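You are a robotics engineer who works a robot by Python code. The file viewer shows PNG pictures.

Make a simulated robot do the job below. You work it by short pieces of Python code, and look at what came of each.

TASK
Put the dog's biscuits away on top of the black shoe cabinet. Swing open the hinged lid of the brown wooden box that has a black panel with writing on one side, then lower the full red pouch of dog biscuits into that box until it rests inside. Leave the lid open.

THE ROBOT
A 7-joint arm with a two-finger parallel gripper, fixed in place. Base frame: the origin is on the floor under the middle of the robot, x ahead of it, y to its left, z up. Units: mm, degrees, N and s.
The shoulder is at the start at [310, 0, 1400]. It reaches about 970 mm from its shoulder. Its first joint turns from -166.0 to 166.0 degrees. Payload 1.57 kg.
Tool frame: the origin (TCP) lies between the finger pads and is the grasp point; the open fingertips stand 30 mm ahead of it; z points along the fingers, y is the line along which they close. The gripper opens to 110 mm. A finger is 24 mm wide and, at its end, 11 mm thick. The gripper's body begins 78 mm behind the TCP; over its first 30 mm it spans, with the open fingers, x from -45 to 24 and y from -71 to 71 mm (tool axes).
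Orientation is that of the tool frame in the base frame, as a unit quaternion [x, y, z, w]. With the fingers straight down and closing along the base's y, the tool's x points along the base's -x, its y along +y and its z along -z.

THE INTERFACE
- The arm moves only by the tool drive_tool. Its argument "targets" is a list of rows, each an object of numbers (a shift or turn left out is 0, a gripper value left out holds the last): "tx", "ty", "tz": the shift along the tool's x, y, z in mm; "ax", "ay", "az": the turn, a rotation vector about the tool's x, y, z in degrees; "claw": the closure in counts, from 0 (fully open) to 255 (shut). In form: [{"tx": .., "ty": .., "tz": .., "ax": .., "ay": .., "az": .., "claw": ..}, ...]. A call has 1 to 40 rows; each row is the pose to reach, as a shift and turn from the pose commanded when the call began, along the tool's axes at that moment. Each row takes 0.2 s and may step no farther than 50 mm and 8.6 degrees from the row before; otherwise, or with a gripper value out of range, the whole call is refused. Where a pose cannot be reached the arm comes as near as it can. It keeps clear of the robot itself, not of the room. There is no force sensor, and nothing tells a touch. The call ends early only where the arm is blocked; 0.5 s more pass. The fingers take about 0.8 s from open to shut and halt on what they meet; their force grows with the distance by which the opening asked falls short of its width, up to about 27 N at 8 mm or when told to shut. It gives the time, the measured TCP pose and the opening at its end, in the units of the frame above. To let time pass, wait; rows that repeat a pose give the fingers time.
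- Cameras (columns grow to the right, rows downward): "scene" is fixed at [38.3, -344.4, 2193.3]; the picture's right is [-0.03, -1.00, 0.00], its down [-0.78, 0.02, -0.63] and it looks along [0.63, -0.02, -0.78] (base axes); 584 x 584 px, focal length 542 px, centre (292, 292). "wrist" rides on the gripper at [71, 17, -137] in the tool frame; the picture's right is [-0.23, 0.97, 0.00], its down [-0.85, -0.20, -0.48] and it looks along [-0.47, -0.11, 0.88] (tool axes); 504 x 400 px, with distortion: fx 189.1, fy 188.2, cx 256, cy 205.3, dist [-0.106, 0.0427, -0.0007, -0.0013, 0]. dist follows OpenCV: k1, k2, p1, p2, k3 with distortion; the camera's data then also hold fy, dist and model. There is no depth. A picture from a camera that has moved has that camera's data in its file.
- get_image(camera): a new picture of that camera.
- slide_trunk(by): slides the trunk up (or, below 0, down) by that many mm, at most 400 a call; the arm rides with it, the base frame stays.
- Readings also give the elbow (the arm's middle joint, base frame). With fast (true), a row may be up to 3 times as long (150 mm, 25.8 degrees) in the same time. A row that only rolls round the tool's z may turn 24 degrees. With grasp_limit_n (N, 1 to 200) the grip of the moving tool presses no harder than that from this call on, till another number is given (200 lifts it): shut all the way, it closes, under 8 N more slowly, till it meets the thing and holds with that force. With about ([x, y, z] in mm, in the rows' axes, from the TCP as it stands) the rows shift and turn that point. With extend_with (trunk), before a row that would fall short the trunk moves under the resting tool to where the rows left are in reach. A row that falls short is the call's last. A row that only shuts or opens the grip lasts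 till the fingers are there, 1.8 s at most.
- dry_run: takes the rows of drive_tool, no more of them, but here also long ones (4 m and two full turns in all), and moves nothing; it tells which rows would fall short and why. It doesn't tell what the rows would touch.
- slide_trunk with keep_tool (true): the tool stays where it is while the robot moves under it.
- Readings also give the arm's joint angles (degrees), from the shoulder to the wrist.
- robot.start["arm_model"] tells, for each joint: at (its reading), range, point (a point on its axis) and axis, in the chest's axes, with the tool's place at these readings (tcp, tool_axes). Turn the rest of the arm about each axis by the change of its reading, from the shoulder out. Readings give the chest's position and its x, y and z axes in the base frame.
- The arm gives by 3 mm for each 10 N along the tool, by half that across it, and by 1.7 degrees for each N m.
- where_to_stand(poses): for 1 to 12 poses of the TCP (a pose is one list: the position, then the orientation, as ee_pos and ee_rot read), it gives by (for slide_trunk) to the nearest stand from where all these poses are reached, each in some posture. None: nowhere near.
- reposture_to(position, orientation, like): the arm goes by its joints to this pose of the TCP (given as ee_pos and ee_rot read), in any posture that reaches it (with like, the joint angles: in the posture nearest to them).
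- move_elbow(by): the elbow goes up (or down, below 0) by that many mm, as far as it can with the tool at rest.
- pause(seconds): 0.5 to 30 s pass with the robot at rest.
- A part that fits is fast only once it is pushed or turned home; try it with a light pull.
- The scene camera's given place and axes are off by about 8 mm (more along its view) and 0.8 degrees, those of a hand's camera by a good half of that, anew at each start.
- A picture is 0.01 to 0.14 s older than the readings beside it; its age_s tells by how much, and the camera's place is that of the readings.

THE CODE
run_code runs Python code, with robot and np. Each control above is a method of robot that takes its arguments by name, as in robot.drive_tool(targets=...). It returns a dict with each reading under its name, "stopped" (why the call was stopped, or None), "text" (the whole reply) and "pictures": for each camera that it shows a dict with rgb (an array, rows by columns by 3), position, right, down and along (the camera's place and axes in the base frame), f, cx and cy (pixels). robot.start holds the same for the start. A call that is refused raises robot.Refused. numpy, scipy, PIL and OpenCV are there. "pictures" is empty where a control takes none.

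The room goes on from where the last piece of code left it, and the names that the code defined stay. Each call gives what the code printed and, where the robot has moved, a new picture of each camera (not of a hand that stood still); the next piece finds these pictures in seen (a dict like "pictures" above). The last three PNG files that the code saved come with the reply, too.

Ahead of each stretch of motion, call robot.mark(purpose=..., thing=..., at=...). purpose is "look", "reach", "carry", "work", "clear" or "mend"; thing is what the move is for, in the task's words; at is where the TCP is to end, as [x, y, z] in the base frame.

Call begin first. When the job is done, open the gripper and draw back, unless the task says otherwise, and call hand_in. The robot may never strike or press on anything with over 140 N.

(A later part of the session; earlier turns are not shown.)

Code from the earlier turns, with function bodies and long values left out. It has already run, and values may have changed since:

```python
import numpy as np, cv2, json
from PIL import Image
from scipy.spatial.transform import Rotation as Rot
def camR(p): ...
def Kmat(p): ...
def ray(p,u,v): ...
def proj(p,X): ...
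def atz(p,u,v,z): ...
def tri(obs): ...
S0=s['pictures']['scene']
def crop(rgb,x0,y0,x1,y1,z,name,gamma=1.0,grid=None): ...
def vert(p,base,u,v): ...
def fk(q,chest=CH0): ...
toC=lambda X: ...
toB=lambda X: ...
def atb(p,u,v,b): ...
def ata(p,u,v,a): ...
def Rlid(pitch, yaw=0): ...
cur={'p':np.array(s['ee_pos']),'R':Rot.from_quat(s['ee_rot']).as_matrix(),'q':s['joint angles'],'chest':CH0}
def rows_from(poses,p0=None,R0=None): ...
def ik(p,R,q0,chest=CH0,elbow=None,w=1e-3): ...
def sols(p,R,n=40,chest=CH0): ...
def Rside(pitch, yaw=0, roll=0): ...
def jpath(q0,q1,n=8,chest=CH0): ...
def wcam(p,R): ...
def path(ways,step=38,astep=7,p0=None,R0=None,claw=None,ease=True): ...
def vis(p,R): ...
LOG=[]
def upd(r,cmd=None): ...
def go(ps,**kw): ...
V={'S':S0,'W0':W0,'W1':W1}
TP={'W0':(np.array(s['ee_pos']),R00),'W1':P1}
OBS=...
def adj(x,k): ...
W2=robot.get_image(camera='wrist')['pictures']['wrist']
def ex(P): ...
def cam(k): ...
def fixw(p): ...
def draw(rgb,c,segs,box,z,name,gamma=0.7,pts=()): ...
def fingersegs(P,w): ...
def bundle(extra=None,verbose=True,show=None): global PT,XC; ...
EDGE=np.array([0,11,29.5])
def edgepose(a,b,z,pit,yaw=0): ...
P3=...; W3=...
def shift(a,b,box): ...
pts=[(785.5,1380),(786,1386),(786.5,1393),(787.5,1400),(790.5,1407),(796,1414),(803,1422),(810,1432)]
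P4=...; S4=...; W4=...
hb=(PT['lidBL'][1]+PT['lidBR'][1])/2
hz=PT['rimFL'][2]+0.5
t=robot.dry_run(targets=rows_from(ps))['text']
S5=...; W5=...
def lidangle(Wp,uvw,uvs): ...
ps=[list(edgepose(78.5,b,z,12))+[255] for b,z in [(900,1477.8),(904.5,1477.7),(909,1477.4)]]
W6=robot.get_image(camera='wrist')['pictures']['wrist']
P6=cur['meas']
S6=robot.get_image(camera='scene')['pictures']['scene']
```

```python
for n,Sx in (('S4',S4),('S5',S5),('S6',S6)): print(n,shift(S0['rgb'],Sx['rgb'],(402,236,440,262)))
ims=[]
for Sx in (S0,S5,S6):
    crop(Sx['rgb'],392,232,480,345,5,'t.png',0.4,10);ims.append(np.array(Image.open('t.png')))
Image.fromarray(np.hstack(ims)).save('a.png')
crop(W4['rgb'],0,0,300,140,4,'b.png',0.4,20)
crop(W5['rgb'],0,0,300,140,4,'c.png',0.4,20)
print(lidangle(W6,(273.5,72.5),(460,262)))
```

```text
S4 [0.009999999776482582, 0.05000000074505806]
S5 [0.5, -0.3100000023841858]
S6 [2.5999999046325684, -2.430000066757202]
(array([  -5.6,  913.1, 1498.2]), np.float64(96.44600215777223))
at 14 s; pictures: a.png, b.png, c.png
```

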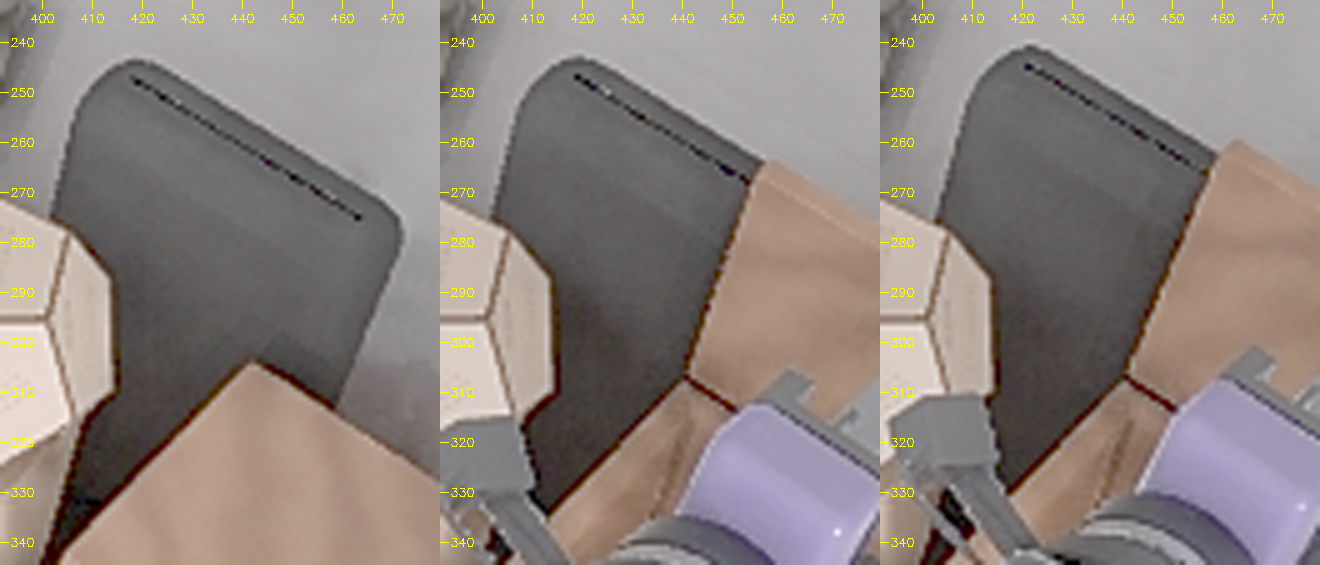

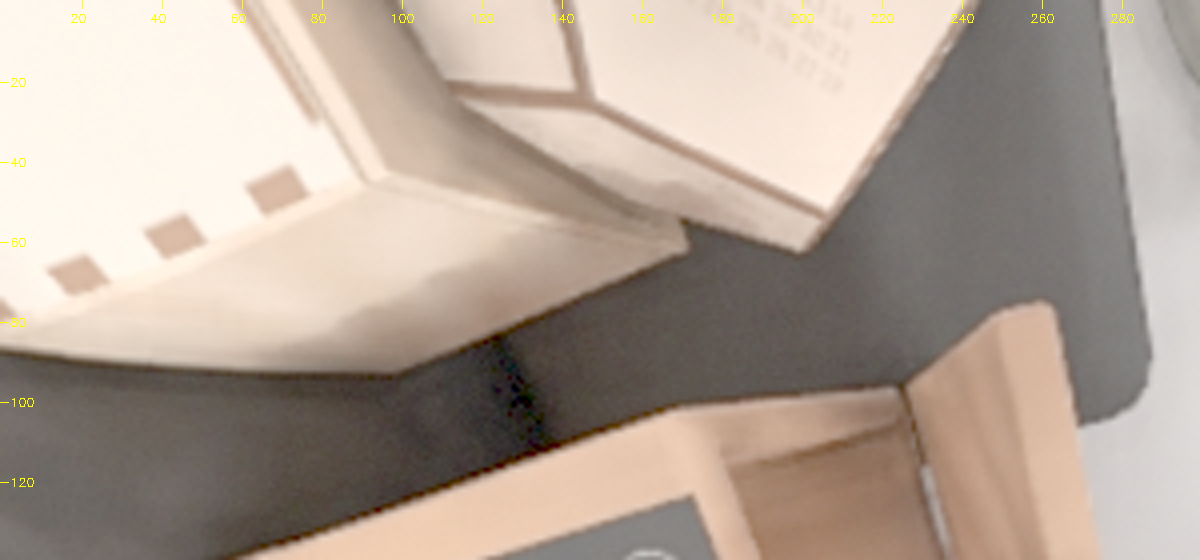

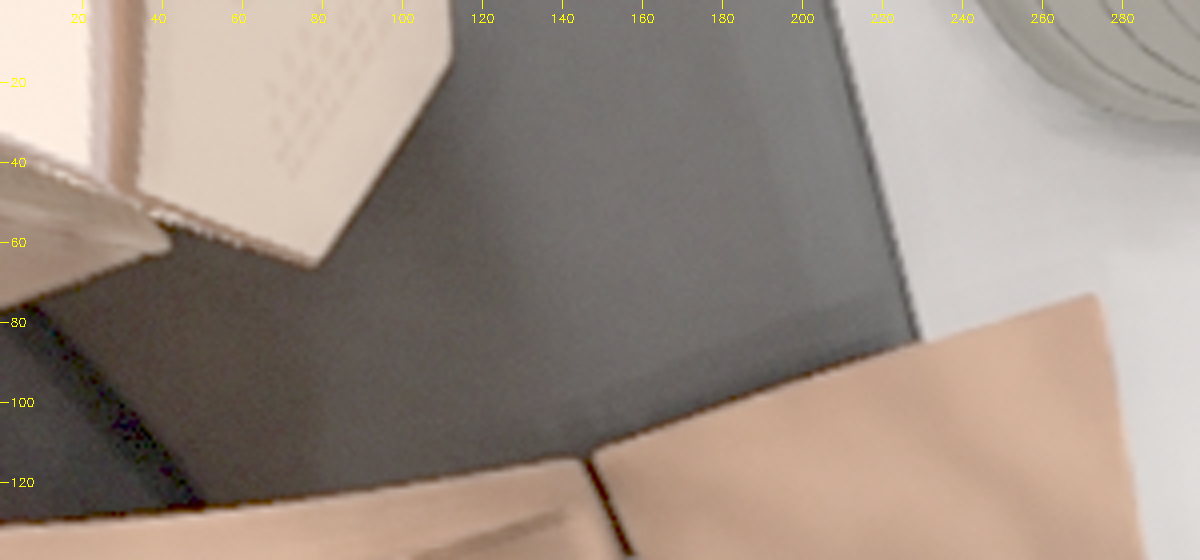

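```python
off=cur['meas'][0]-cur['p']
ps=[list(edgepose(78.5,b,1477.5,12))+[255] for b in (906,902,898.5,895.5,893,890,885,879)]
robot.mark(purpose='clear',thing='lid of the brown wooden box',at=ps[-1][0].tolist())
r=go(ps)
W7=robot.get_image(camera='wrist')['pictures']['wrist'];P7=cur['meas']
print('edge',toC(P7[0]+P7[1]@EDGE))
crop(W7['rgb'],60,20,340,280,4,'a.png',0.7,20)
S7=robot.get_image(camera='scene')['pictures']['scene'];crop(S7['rgb'],380,230,580,450,5,'b.png',0.6,10)
print('box shift',shift(S0['rgb'],S7['rgb'],(455,415,485,448)),'black',shift(S0['rgb'],S7['rgb'],(402,236,440,262)))
```

```text
t 16.0 stopped None tcpC [  78.9  847.6 1472.1] err [ 1.4 -1.   1. ] ang 0.26 grip 0.0 q [111.3, 66.1, -38.6, 102.9, 52.1, -65.0, 99.9] elbow [201.1, -343.2, 1267.8] chest [309.3, -1.7, 1392.8]
edge [  79.   878.8 1476.7]
box shift [-0.009999999776482582, 0.009999999776482582] black [2.5899999141693115, -2.430000066757202]
at 16 s; pictures: scene, wrist, a.png, b.png
```

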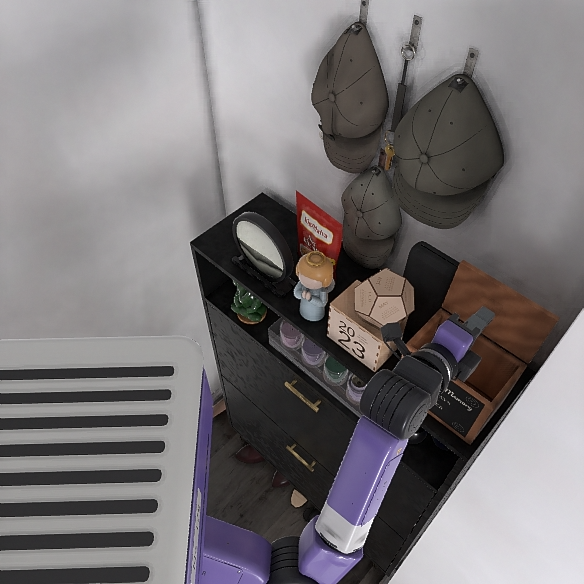

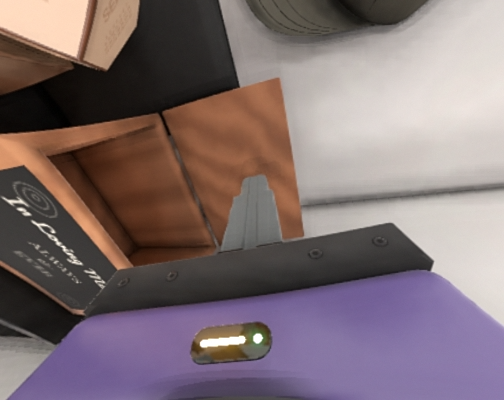

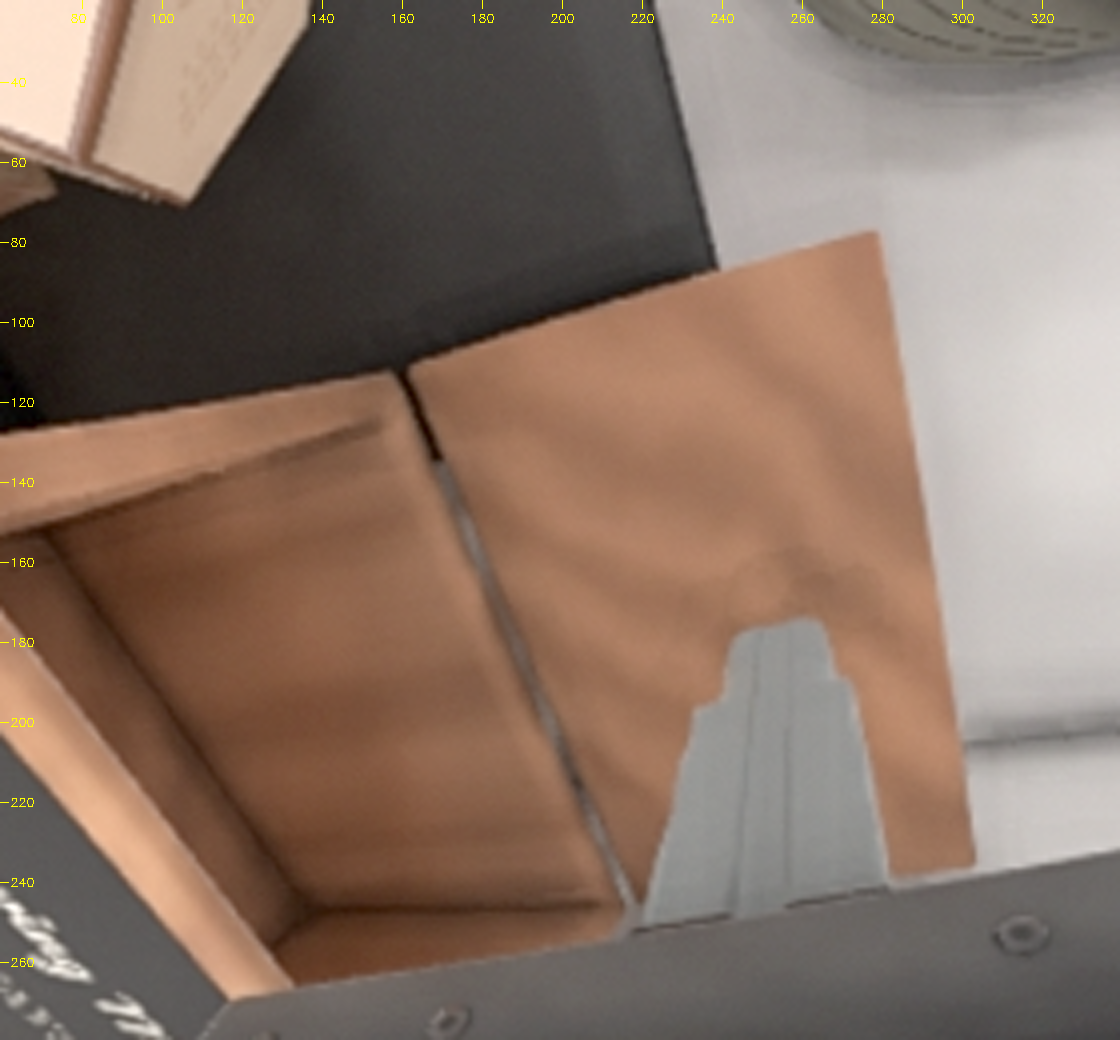

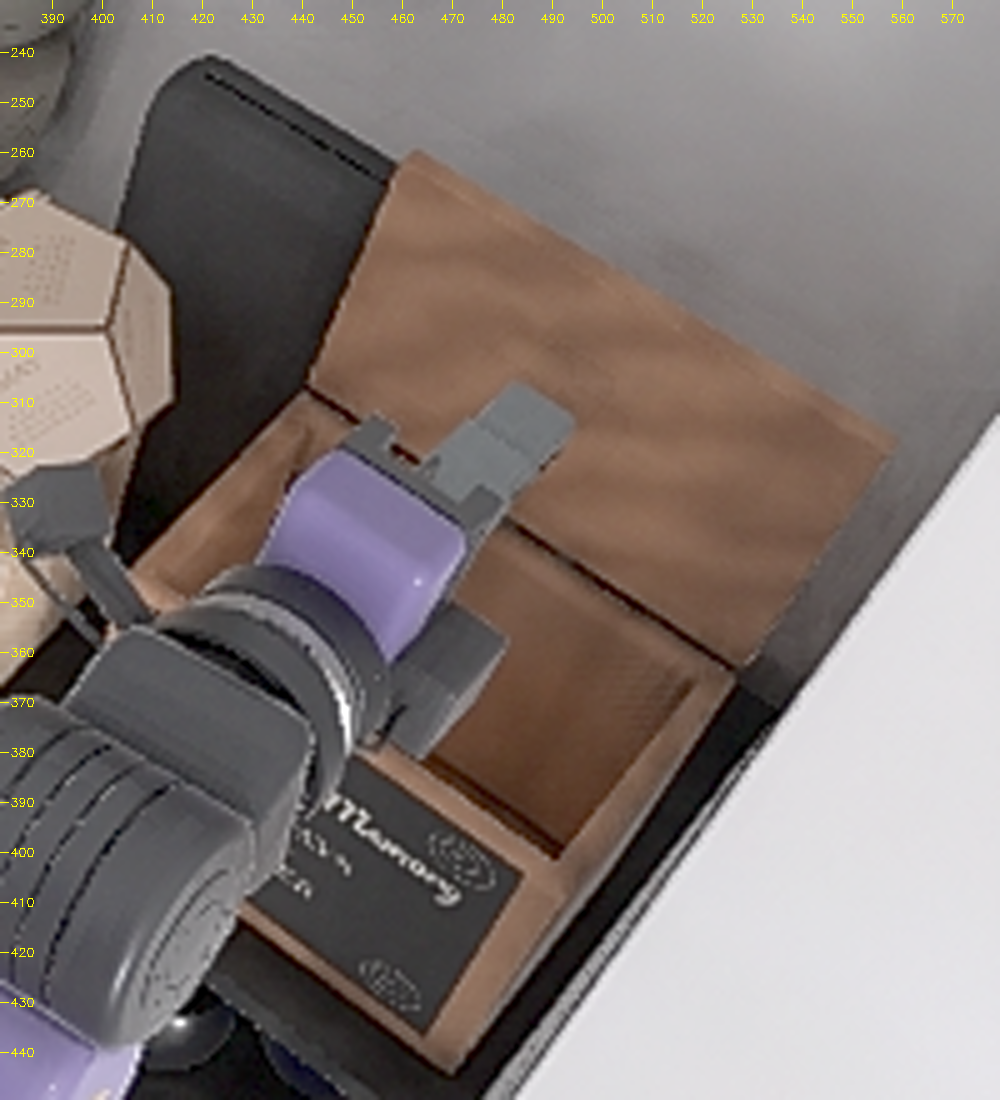

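```python
cS=cam('S');c1=cam('W1')
print(LOG[-1]['trunk travel left (down, up)'])
for n,q in [('inFR',(491,401.3)),('inBR',(519.3,364.7)),('inBL',(442.3,313.7)),('outFR',(492.5,409)),('outBR',(527,365.5)),('outBL',(440,307))]: print(n,toC(atz(cS,*q,1379)))
c7=fixw(W7)
for n,q in [('inBL',(155,125)),('floorBL?',(72,153)),('floorBR',(136,246))]: print(n,toC(atz(c7,*q,1379)),atb(c7,*q,890))
for q in [(185.5,172),(188,164),(192,157)]:print('pouch foot',toC(atz(c1,*q,1231)))
T=lambda *o:(toC(tri(o)[0]),tri(o)[1])
print('label TL',*T((cS,302.5,209.5),(c1,273.5,167)));print('label BL',*T((cS,300.3,221),(c1,263,159.5)))
print('label TR',*T((cS,332.5,232.5),(c1,245,209.3)));print('label BR',*T((cS,330,244),(c1,232,200)))
print('badge',*T((cS,331.5,261.5),(c1,211,185)))
print('capL brim',*T((cS,350,172),(c1,297,222)))
print('mirror top',*T((cS,268,222),(c1,290,118)))
print('mirror glass centre',*T((cS,260,250),(c1,235,110)))
crop(S0['rgb'],290,0,520,280,4,'a.png',0.6,20)
crop(W2['rgb'],100,0,504,130,3,'b.png',0.6,20)
crop(S0['rgb'],320,255,425,380,8,'c.png',0.8,10)
```

```text
[-569.0, 41.0]
inFR [ 164.5  795.1 1379. ]
inBR [ 163.3  890.2 1379. ]
inBL [   4.4  889.9 1379. ]
outFR [ 173.6  784.6 1379. ]
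outBR [ 173.7  898.  1379. ]
outBL [  -7.5  900.  1379. ]
inBL [   3.9  886.2 1379. ] [   3.8  890.  1375.8]
floorBL? [   8.   804.9 1379. ] [   5.1  890.  1239. ]
floorBR [  84.3  804.4 1379. ] [ 159.7  890.  1237.4]
pouch foot [-266.3  898.3 1231. ]
pouch foot [-284.5  892.9 1231. ]
pouch foot [-301.4  893.1 1231. ]
label TL [-370.   909.2 1386.9] [0.2, 0.2]
label BL [-369.1  900.  1363.1] [2.6, 2.6]
label TR [-276.1  900.4 1387.6] [0.9, 0.9]
label BR [-276.7  895.2 1357.2] [0.3, 0.3]
badge [-274.7  902.5 1297.5] [0.3, 0.3]
capL brim [-305.2  983.2 1477.3] [4.1, 4.1]
mirror top [-424.3  841.6 1379.7] [17.4, 17.4]
mirror glass centre [-400.2  804.2 1323.7] [3.9, 3.9]
at 16 s; pictures: a.png, b.png, c.png
```

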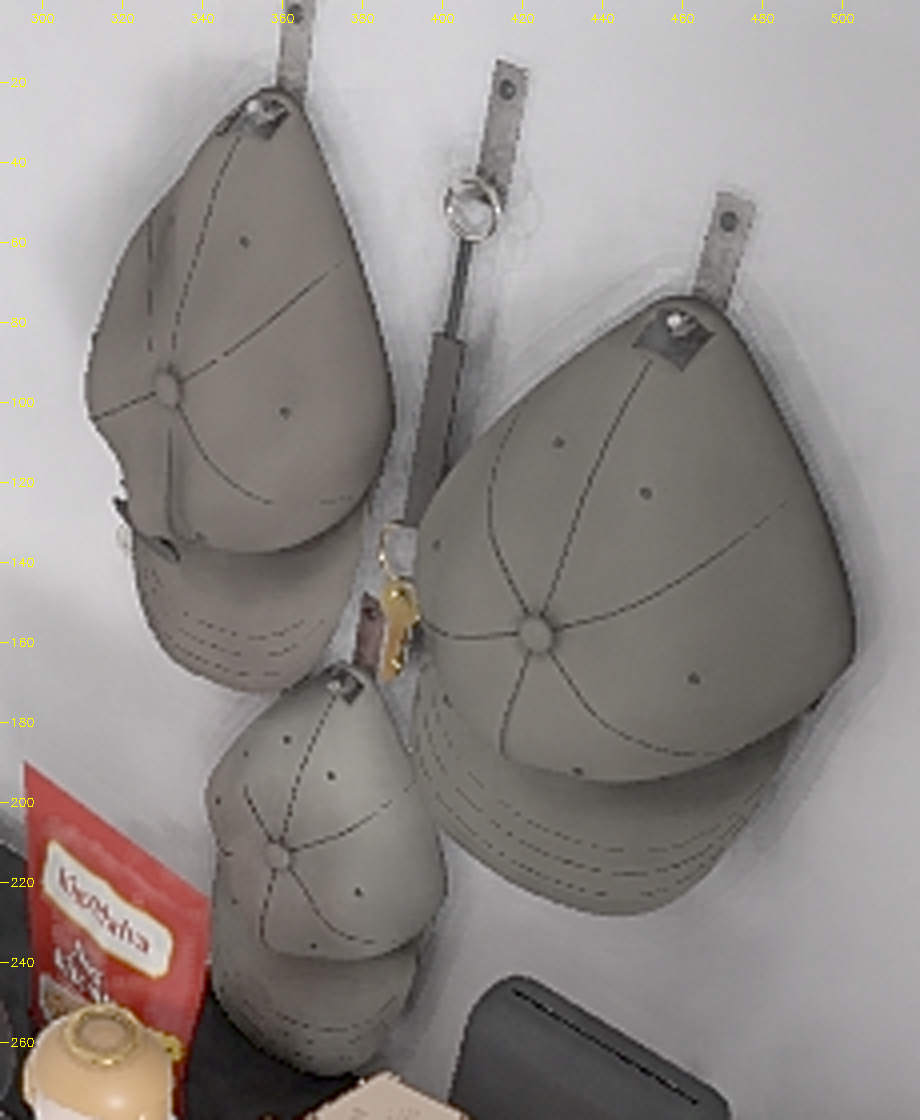

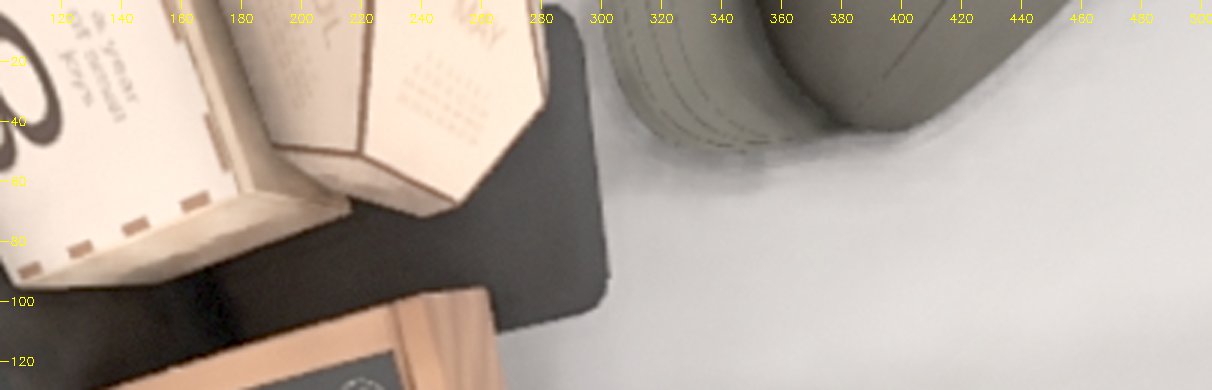

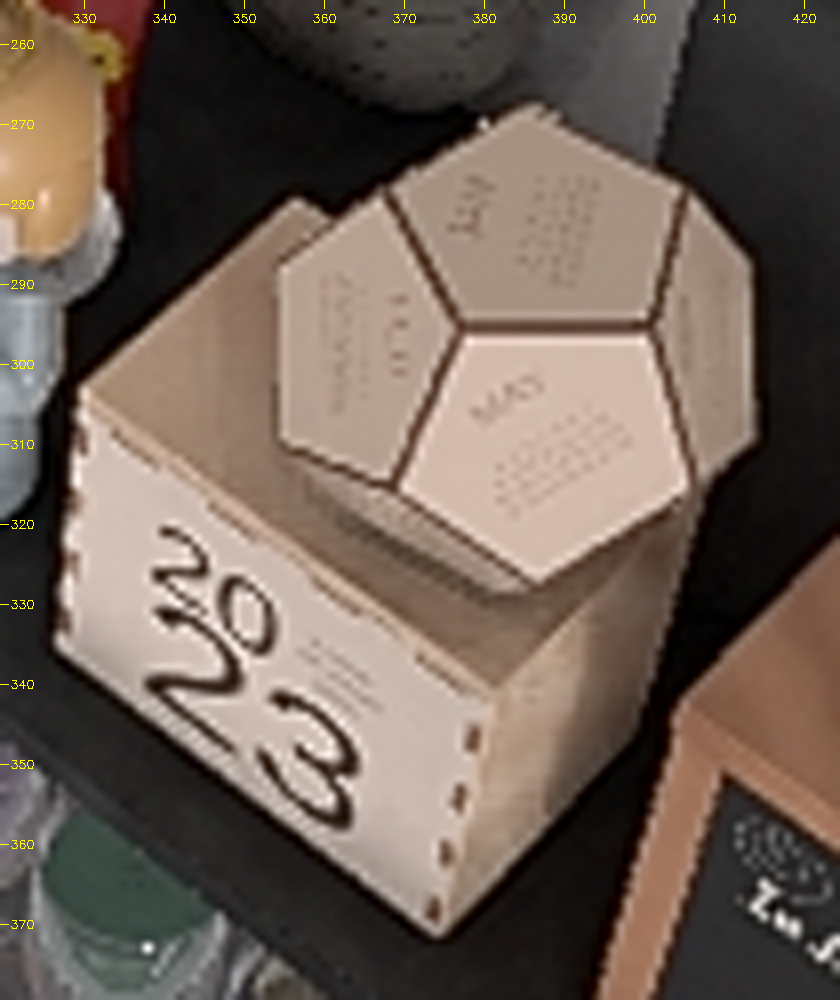

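```python
c2=cam('W2');c4=cam('W4')
print('dod',*T((cS,401,295.3),(c2,281,34)),*T((cS,406,315),(c2,252,67),(c4,206,53)),*T((cS,387,327.5),(c2,220,51),(c4,146,24)))
print('dod top guess',atb(cS,377,295.3,812),atb(cS,386,267.5,860))
for n,h,bt in [('L',(362,18),(331,96)),('S',(381,162),(358.5,213.5)),('R',(468,72),(423.5,158))]:
    H=atb(cS,*h,1006);print(n,H,ata(cS,*bt,H[0]))
def Rp(phi,t,yaw=0):
    # top grasp: fingers down, leaning phi toward the wall and t toward the right, camera on the left
    return Rside(90-phi,yaw)@Rot.from_euler('y',-t,degrees=True).as_matrix()
print(toC(Rp(10,20).T).round(2).tolist())
def wts(poses):
    r=robot.where_to_stand(poses=[list(map(float,np.r_[toB(p),Rot.from_matrix(R).as_quat()])) for p,R in poses]);return r
print(wts([([-322,905,1410],Rp(10,15,-4))]))
for t in (0,15,30):
    for phi in (0,10,20):
        print('t',t,'phi',phi,'| pick',wts([([-322,905,1410],Rp(phi,t,-4))])['text'][:60],'| rest',wts([([84,842,1420],Rp(phi,t))])['text'][:60])
```

```text
dod [ -55.4  828.2 1439.1] [0.7, 0.7] [ -34.5  824.6 1402.4] [0.9, 0.6, 0.6] [ -50.3  792.5 1381.3] [0.2, 0.4, 0.5]
dod top guess [ -94.4  812.  1420.1] [-114.4  860.  1441.1]
L [-331.7 1006.  1774.7] [-331.7  937.2 1663.3]
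S [-252.7 1006.  1522.8] [-252.7  951.4 1423.1]
R [-124.8 1006.  1760.9] [-124.8  927.9 1645.6]
[[-0.94, 0.06, -0.34], [0.0, 0.98, 0.17], [0.34, 0.16, -0.93]]
{'stopped': None, 'text': 'by: None', 'by': None, 'pictures': {}}
t 0 phi 0 | pick by: None | rest by: None
t 0 phi 10 | pick by: None | rest by: None
t 0 phi 20 | pick by: 0.0 | rest by: 0.0
t 15 phi 0 | pick by: None | rest by: None
t 15 phi 10 | pick by: None | rest by: 0.0
t 15 phi 20 | pick by: 0.0 | rest by: 0.0
t 30 phi 0 | pick by: None | rest by: None
t 30 phi 10 | pick by: None | rest by: 0.0
t 30 phi 20 | pick by: None | rest by: 0.0
at 16 s; pictures: scene, wrist
```

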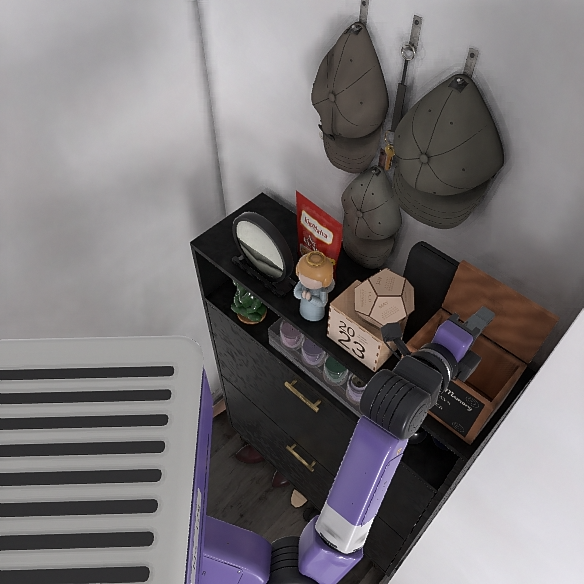

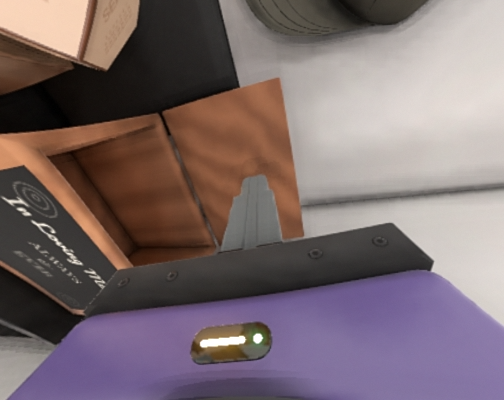

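```python
DZ=40
def dry(ws,dz=0,step=45,astep=8,start=None):
    poses=[(toB(np.array(p)-[0,0,dz]),R) for p,R in ws]
    return robot.dry_run(targets=rows_from(poses))['text']
def seq(t,ph0):
    return [([0,790,1530],Rp(60,t*0.3)),([-150,790,1540],Rp(48,t*0.6)),([-300,850,1510],Rp(28,t,-4)),([-324,893,1465],Rp(ph0+3,t,-4)),([-322,905,1410],Rp(ph0,t,-4)),
    ([-322,893,1455],Rp(ph0+4,t,-4)),([-322,855,1515],Rp(24,t,-4)),([-315,795,1580],Rp(35,t,-3)),([-220,750,1615],Rp(42,t,0)),([-100,735,1618],Rp(42,t,0)),([30,745,1595],Rp(37,t,0)),
    ([84,765,1560],Rp(30,t)),([84,785,1500],Rp(23,t)),([84,805,1455],Rp(16,t)),([84,812,1422],Rp(10,t))]
for t in (0,10,20):
    for ph0 in (10,14):
        print(t,ph0,dry(seq(t,ph0),DZ)[:330])
```

```text
0 10 every row is in reach
0 14 every row is in reach
10 10 every row is in reach
10 14 every row is in reach
20 10 every row is in reach
20 14 every row is in reach
at 16 s; pictures: scene, wrist
```

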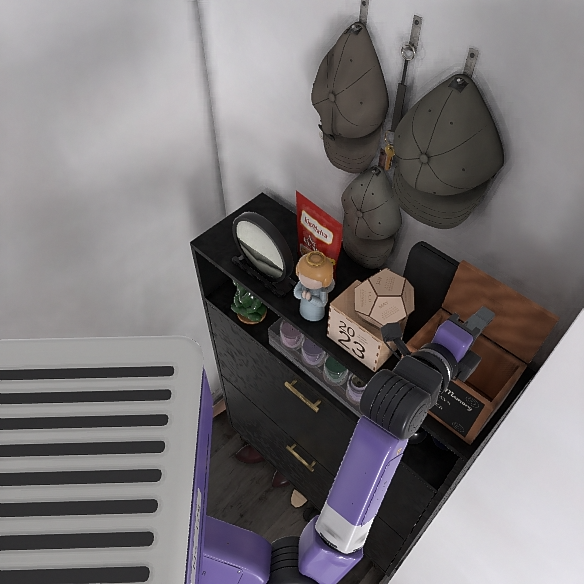

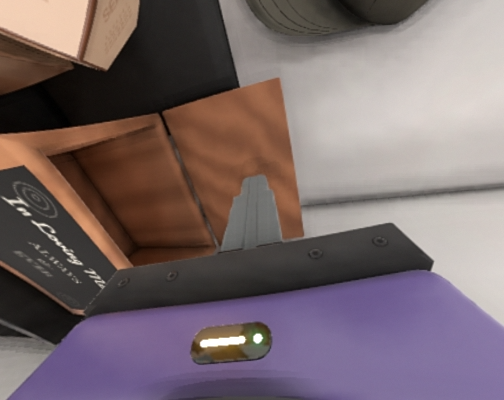

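```python
def seqB(t,ph0,dph,dzc,phe):
    L=183
    def fromfoot(a,b,z,ph,yaw=0): # TCP for the pouch's foot at (a,b,z)
        return ([a,b-L*np.sin(np.radians(ph)),z+L*np.cos(np.radians(ph))],Rp(ph,t,yaw))
    return [([0,790,1530],Rp(60,t*0.3)),([-150,790,1540],Rp(48,t*0.6)),([-300,850,1510],Rp(28,t,-4)),([-324,893,1465],Rp(ph0+3,t,-4)),([-322,905,1410],Rp(ph0,t,-4)),
    fromfoot(-322,930,1280,ph0+4,-4),fromfoot(-322,925,1350,22+dph/2,-4),fromfoot(-315,900,1430+dzc,33+dph,-3),fromfoot(-220,865,1475+dzc,40+dph),fromfoot(-100,855,1478+dzc,40+dph),fromfoot(30,850,1450+dzc,35+dph),
    fromfoot(84,850,1400,28+dph),fromfoot(84,852,1330,20+dph/2),fromfoot(84,850,1280,phe+4),fromfoot(84,845,1240,phe)]
for t in (0,10,20):
    for a in [(4,0,0,4),(7,0,0,7),(10,-4,0,10),(10,-8,0,10),(10,0,20,10)]:
        print(t,a,dry(seqB(t,*a),DZ)[:150])
```

```text
0 (4, 0, 0, 4) every row is in reach
0 (7, 0, 0, 7) every row is in reach
0 (10, -4, 0, 10) every row is in reach
0 (10, -8, 0, 10) every row is in reach
0 (10, 0, 20, 10) every row is in reach
10 (4, 0, 0, 4) every row is in reach
10 (7, 0, 0, 7) every row is in reach
10 (10, -4, 0, 10) every row is in reach
10 (10, -8, 0, 10) every row is in reach
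10 (10, 0, 20, 10) every row is in reach
20 (4, 0, 0, 4) would fall short: row 5, 6, 8, 9, 10, 11, 12, 13, 14, 15 (row 5: the arm is stretched; short by 47.0 mm and 3.0 degrees; another posture of the arm re
20 (7, 0, 0, 7) every row is in reach
20 (10, -4, 0, 10) every row is in reach
20 (10, -8, 0, 10) every row is in reach
20 (10, 0, 20, 10) every row is in reach
at 16 s; pictures: scene, wrist
```

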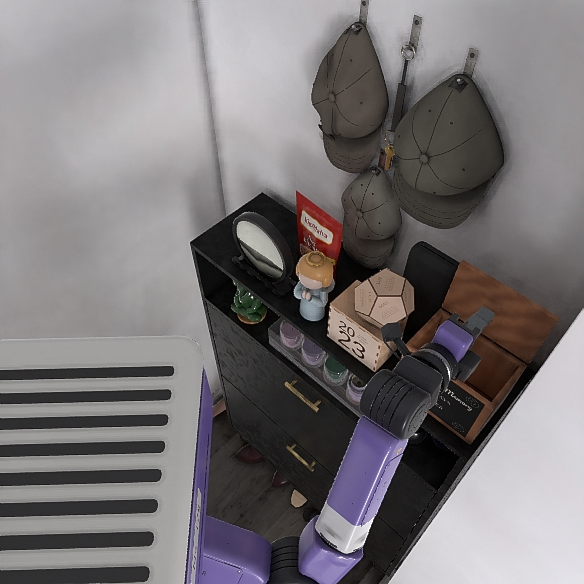

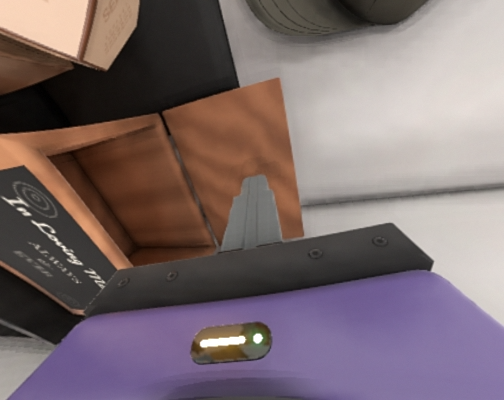

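```python
TT=8
robot.mark(purpose='reach',thing='red pouch of dog biscuits',at=toB([-330,868,1490]).tolist())
before=cur['meas'][0].copy()
r=robot.slide_trunk(by=40);print(r['text'])
dzm=np.array(r['ee_pos'])-before;print(toC(dzm))
upd(r,(cur['p']+[0,0,40],cur['R']))
off=cur['meas'][0]-cur['p']
ws=[([-20,812,1530],Rp(62,TT*.3)),([-170,812,1535],Rp(45,TT*.6)),([-295,845,1515],Rp(27,TT,-4)),([-331,868,1490],Rp(20,TT,-4.3))]
ps=path([(toB(p)-off,R) for p,R in ws],step=40)
for i,p in enumerate(ps):p[2]=255 if i<2 else 105
t=robot.dry_run(targets=rows_from(ps))['text'];print(len(ps),t)
if t.startswith('every') and np.linalg.norm(off)<6:
    r=go(ps)
    W8=robot.get_image(camera='wrist')['pictures']['wrist'];P8=cur['meas']
    crop(W8['rgb'],100,0,504,300,3,'a.png',0.7,20)
```

```text
time_s: 17.1
ee_pos: [539.0, -657.7, 1511.7]
ee_rot: [0.72, 0.293, 0.24, 0.582]
grip_width: 0.0
joint angles: [111.5, 66.3, -39.0, 102.9, 52.3, -64.8, 100.1]
elbow: [199.8, -347.2, 1306.0]
trunk travel left (down, up): [-609.0, 1.0]
chest position: [309.3, -1.0, 1433.8]
chest axes: [[1.0, 0.0, -0.0002], [0.0, 1.0, 0.0009], [0.0002, -0.0009, 1.0]]
[-2.4 -0.7 39.6]
t 17.1 stopped None tcpC [  76.5  846.9 1511.7] err [-1.  -1.7  0.6] ang 0.26 grip 0.0 q [111.5, 66.3, -39.0, 102.9, 52.3, -64.8, 100.1] elbow [199.8, -347.2, 1306.0] chest [309.3, -1.0, 1433.8]
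12 every row is in reach
t 20.7 stopped None tcpC [-329.1  869.7 1491.7] err [ 0.9 -0.   2.3] ang 0.44 grip 64.1 q [61.7, 107.6, -68.6, 63.3, 74.3, -110.4, 138.6] elbow [513.8, -297.8, 1559.7] chest [311.8, -0.7, 1433.8]
at 21 s; pictures: scene, wrist, a.png
```

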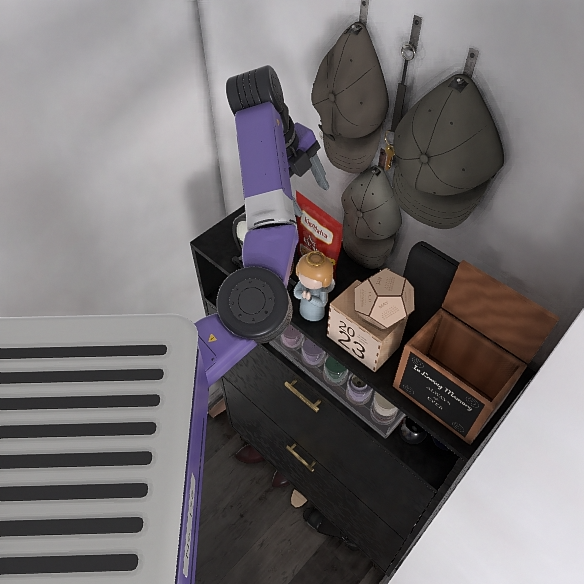

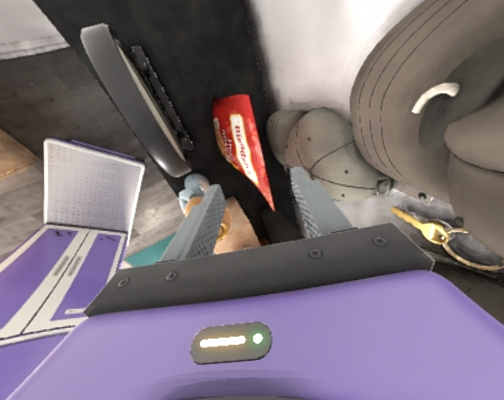

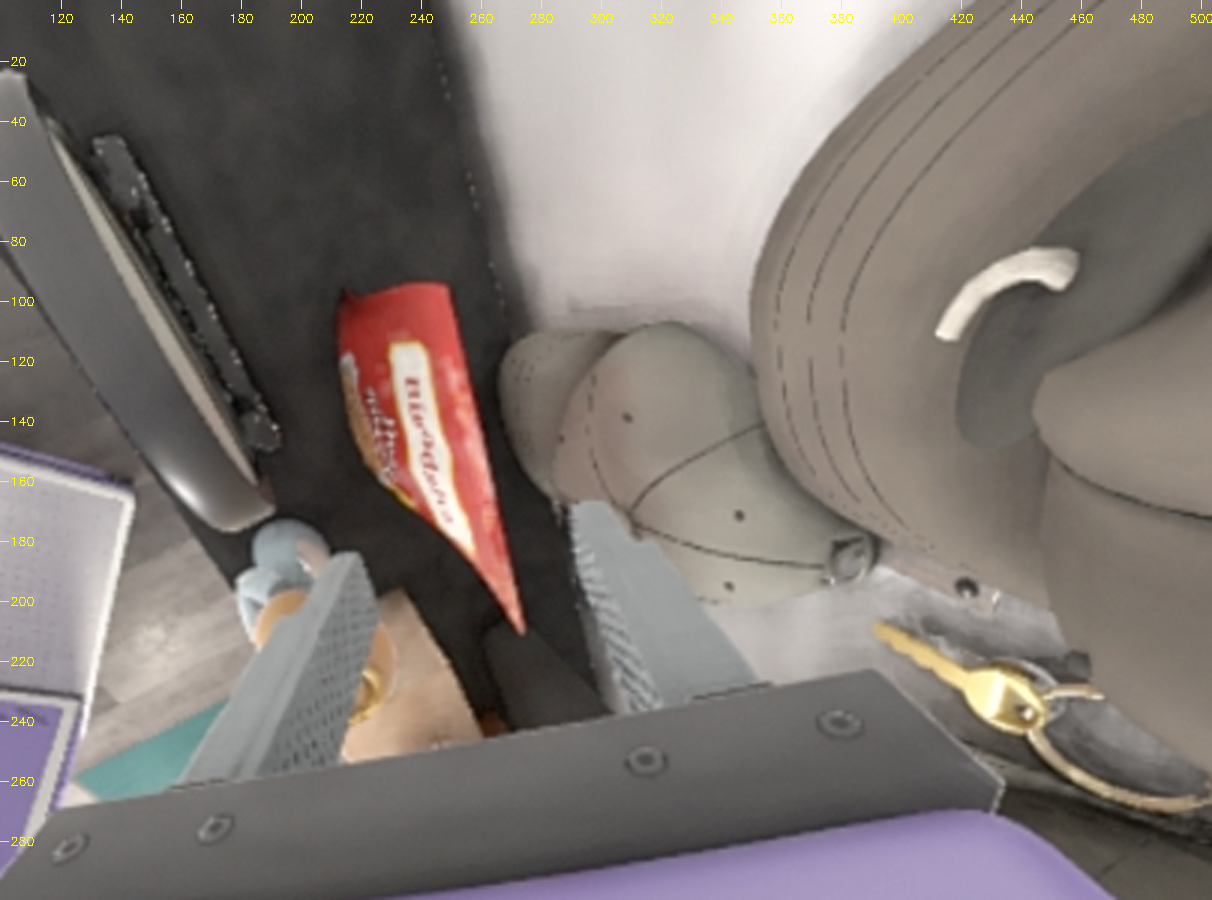

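```python
V['W8']=W8;TP['W8']=P8
OBS['pouchL']['W8']=(249,94.3);OBS['pouchR']['W8']=(274.2,211)
OBS['capSbtn']['W8']=(310.5,173)
OBS['capSeye']={'S':(372.3,193.3),'W8':(346,171.3),'W1':(286,225)}
bundle(ex,show=['lid','box','pouch','rim','cap'])
c8=cam('W8');cS=cam('S');c1=cam('W1');print('cam at',toC(c8['position']))
print('foot L',toC(atz(c8,214,96,1231)),'foot front',toC(atz(c8,212,110,1231)),toC(atz(c8,214,130,1231)))
# left cap: rays from the wrist camera to its outline
for q in [(349,105),(352,130),(365,160),(443,135),(450,155),(500,172),(435,88),(412,112),(457,88)]:
    o,d=ray(c8,*q);print(q,[atb(c8,*q,b).round().tolist() for b in (930,950,970,990)])
for q in [(319,126),(321,135),(332,137),(313,104),(331,96),(332,130),(350,172),(350,160),(350,138)]:
    print('S',q,[atb(cS,*q,b).round().tolist() for b in (930,950,970,990)])
crop(W8['rgb'],195,80,300,225,7,'a.png',0.6,10)
S8=seen['scene'];crop(S8['rgb'],260,60,400,240,6,'b.png',0.6,10)
```

```text
cam [0.22, 0.7, -0.18, -0.93, 1.97, 7.99, -0.55, -0.63, -0.02, 1.08, 1.46, 4.95] cost 44.63162868242251
pouchL [-392.4  909.7 1428. ] {'S': [-0.3, 0.2], 'W1': [0.2, -0.5], 'W8': [0.3, 0.2]}
pouchR [-253.9  897.4 1429.1] {'S': [-0.6, 0.8], 'W1': [0.2, 0.6], 'W8': [0.3, -0.3]}
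boxBL [  -5.3  784.5 1230.3] {'S': [0.7, -0.0], 'W1': [1.7, -0.4], 'W2': [0.1, 0.0], 'W3': [1.1, -0.1], 'W4': [-1.7, 0.3]}
boxBR [ 173.6  785.2 1230.9] {'S': [-0.3, 0.1], 'W1': [-0.3, -0.1]}
capSbtn [-265.9  970.8 1407.3] {'S': [0.1, -1.5], 'W1': [-0.6, -1.1], 'W8': [-0.0, 0.5]}
lidFL [  -5.4  781.4 1391.8] {'S': [-0.0, 0.9], 'W2': [-1.3, 0.7], 'W3': [0.7, -0.5]}
lidFR [ 173.5  781.9 1392. ] {'S': [0.5, 0.1], 'W2': [-0.3, -0.4]}
lidBL [  -6.1  899.6 1391.8] {'S': [0.1, -0.1], 'W2': [-0.9, 0.1], 'W3': [0.6, -0.0]}
lidBR [ 172.5  900.2 1391.7] {'S': [-0.1, -0.3], 'W2': [0.1, 0.4]}
lidFRb [ 173.5  781.9 1381.7] {'S': [0.2, -0.1], 'W2': [-0.1, -0.0]}
rimFL [  -5.8  785.  1377.6] {'S': [-0.2, -0.4], 'W3': [0.0, -0.1], 'W4': [-0.0, 0.3]}
capSeye [-264.7 1007.4 1437.5] {'S': [-0.3, -1.0], 'W8': [-0.0, -0.1], 'W1': [-10.3, 0.5]}
cam at [-415.7  849.4 1613. ]
foot L [-387.3  910.2 1231. ] foot front [-367.2  897.2 1231. ] [-333.3  885.8 1231. ]
(349, 105) [[-383.0, 930.0, 1527.0], [-375.0, 950.0, 1506.0], [-366.0, 970.0, 1485.0], [-358.0, 990.0, 1463.0]]
(352, 130) [[-369.0, 930.0, 1529.0], [-357.0, 950.0, 1508.0], [-346.0, 970.0, 1487.0], [-334.0, 990.0, 1467.0]]
(365, 160) [[-353.0, 930.0, 1539.0], [-337.0, 950.0, 1521.0], [-322.0, 970.0, 1503.0], [-306.0, 990.0, 1484.0]]
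(443, 135) [[-375.0, 930.0, 1574.0], [-365.0, 950.0, 1564.0], [-356.0, 970.0, 1554.0], [-346.0, 990.0, 1544.0]]
(450, 155) [[-369.0, 930.0, 1578.0], [-357.0, 950.0, 1569.0], [-345.0, 970.0, 1560.0], [-334.0, 990.0, 1551.0]]
(500, 172) [[-366.0, 930.0, 1591.0], [-354.0, 950.0, 1585.0], [-341.0, 970.0, 1579.0], [-329.0, 990.0, 1574.0]]
(435, 88) [[-391.0, 930.0, 1567.0], [-385.0, 950.0, 1555.0], [-378.0, 970.0, 1544.0], [-372.0, 990.0, 1532.0]]
(412, 112) [[-383.0, 930.0, 1561.0], [-374.0, 950.0, 1548.0], [-366.0, 970.0, 1535.0], [-358.0, 990.0, 1522.0]]
(457, 88) [[-390.0, 930.0, 1572.0], [-384.0, 950.0, 1562.0], [-378.0, 970.0, 1552.0], [-372.0, 990.0, 1542.0]]
S (319, 126) [[-352.0, 930.0, 1596.0], [-369.0, 950.0, 1578.0], [-386.0, 970.0, 1560.0], [-403.0, 990.0, 1541.0]]
S (321, 135) [[-346.0, 930.0, 1580.0], [-363.0, 950.0, 1561.0], [-380.0, 970.0, 1542.0], [-397.0, 990.0, 1523.0]]
S (332, 137) [[-319.0, 930.0, 1588.0], [-335.0, 950.0, 1570.0], [-351.0, 970.0, 1551.0], [-367.0, 990.0, 1533.0]]
S (313, 104) [[-368.0, 930.0, 1635.0], [-386.0, 950.0, 1618.0], [-403.0, 970.0, 1601.0], [-421.0, 990.0, 1584.0]]
S (331, 96) [[-327.0, 930.0, 1669.0], [-343.0, 950.0, 1653.0], [-360.0, 970.0, 1637.0], [-376.0, 990.0, 1621.0]]
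S (332, 130) [[-320.0, 930.0, 1603.0], [-336.0, 950.0, 1585.0], [-352.0, 970.0, 1567.0], [-368.0, 990.0, 1549.0]]
S (350, 172) [[-270.0, 930.0, 1534.0], [-285.0, 950.0, 1514.0], [-299.0, 970.0, 1494.0], [-314.0, 990.0, 1474.0]]
S (350, 160) [[-273.0, 930.0, 1561.0], [-287.0, 950.0, 1541.0], [-302.0, 970.0, 1522.0], [-317.0, 990.0, 1503.0]]
S (350, 138) [[-278.0, 930.0, 1607.0], [-292.0, 950.0, 1589.0], [-307.0, 970.0, 1571.0], [-322.0, 990.0, 1553.0]]
at 21 s; pictures: a.png, b.png
```

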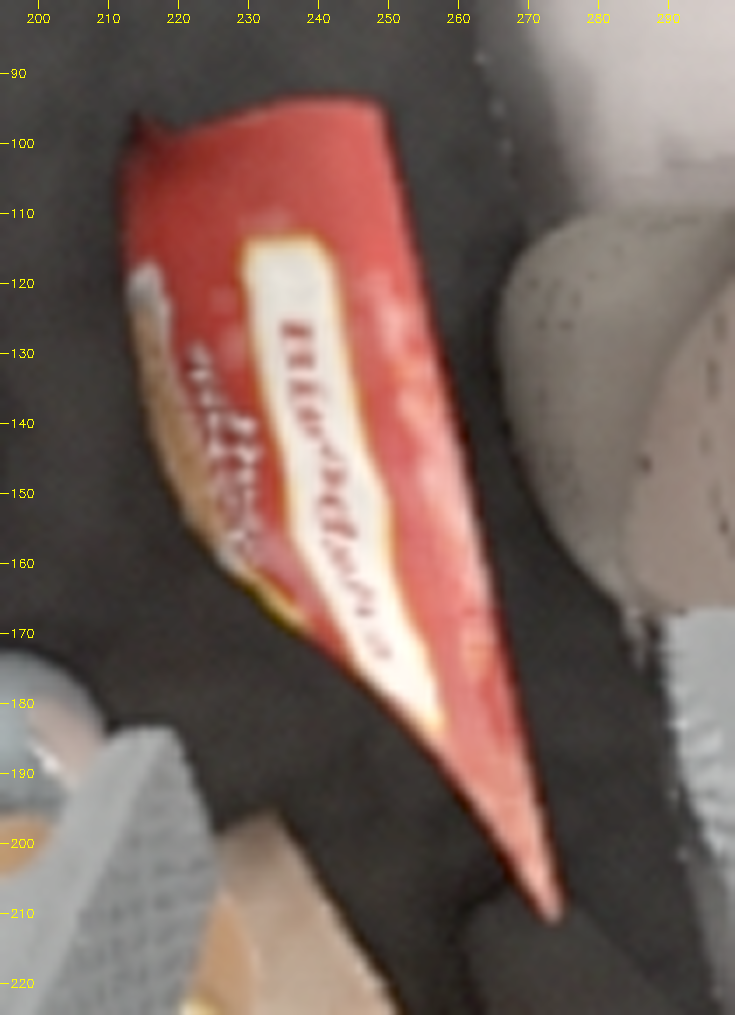

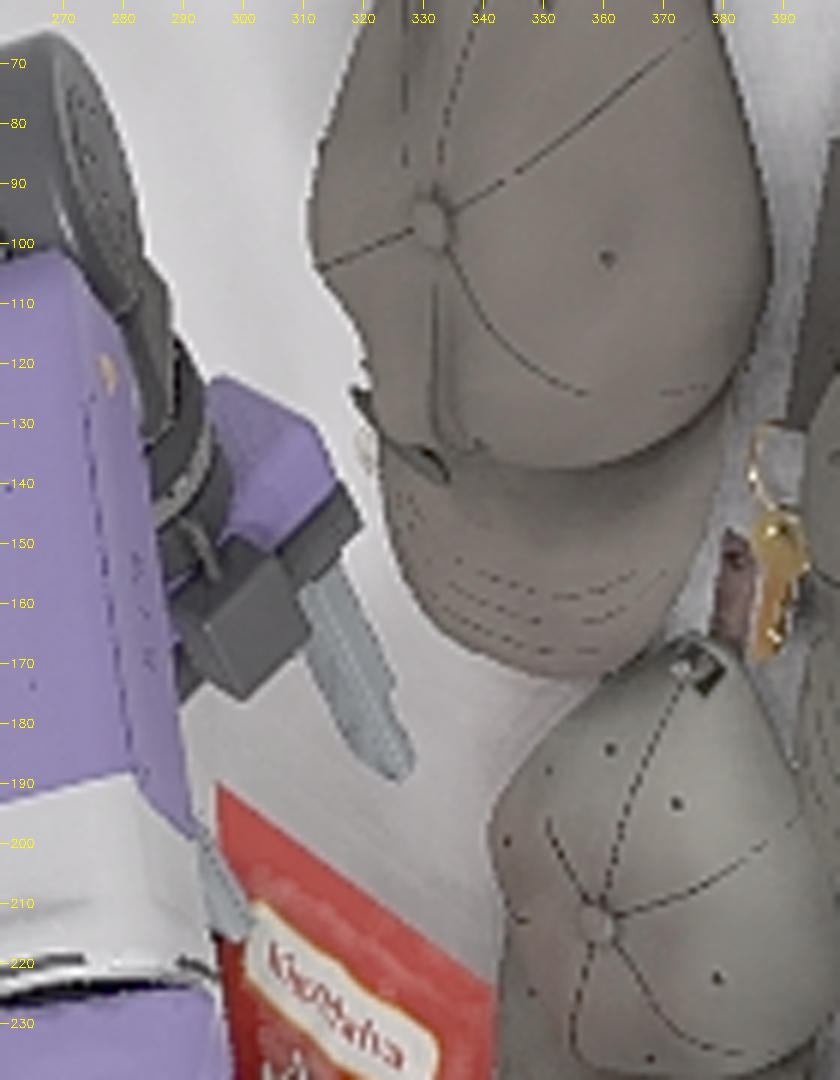

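```python
off=cur['meas'][0]-cur['p']
YW=-5.1
ws=[([-328,884,1462],Rp(17,TT,YW)),([-325,894,1435],Rp(14,TT,YW)),([-324.5,897,1411],Rp(13,TT,YW))]
ps=path([(toB(p)-off,R) for p,R in ws],step=18)
for i,p in enumerate(ps):p[2]=105 if i<2 else 135
ps.append([ps[-1][0],ps[-1][1],255])
t=robot.dry_run(targets=rows_from(ps))['text'];print(len(ps),t)
if t.startswith('every'):
    robot.mark(purpose='reach',thing='red pouch of dog biscuits',at=ps[-1][0].tolist())
    r=go(ps)
    W9=robot.get_image(camera='wrist')['pictures']['wrist'];P9=cur['meas']
    crop(W9['rgb'],100,0,504,300,3,'a.png',0.7,20)
    S9=robot.get_image(camera='scene')['pictures']['scene'];crop(S9['rgb'],240,100,400,340,5,'b.png',0.6,10)
```

```text
7 every row is in reach
t 23.1 stopped None tcpC [-325.4  896.1 1413.8] err [ 0.  -0.9  5.1] ang 0.43 grip 8.9 q [57.6, 103.0, -73.2, 52.2, 75.0, -107.9, 133.0] elbow [539.2, -291.4, 1526.3] chest [311.4, -1.1, 1430.6]
at 23 s; pictures: scene, wrist, a.png, b.png
```

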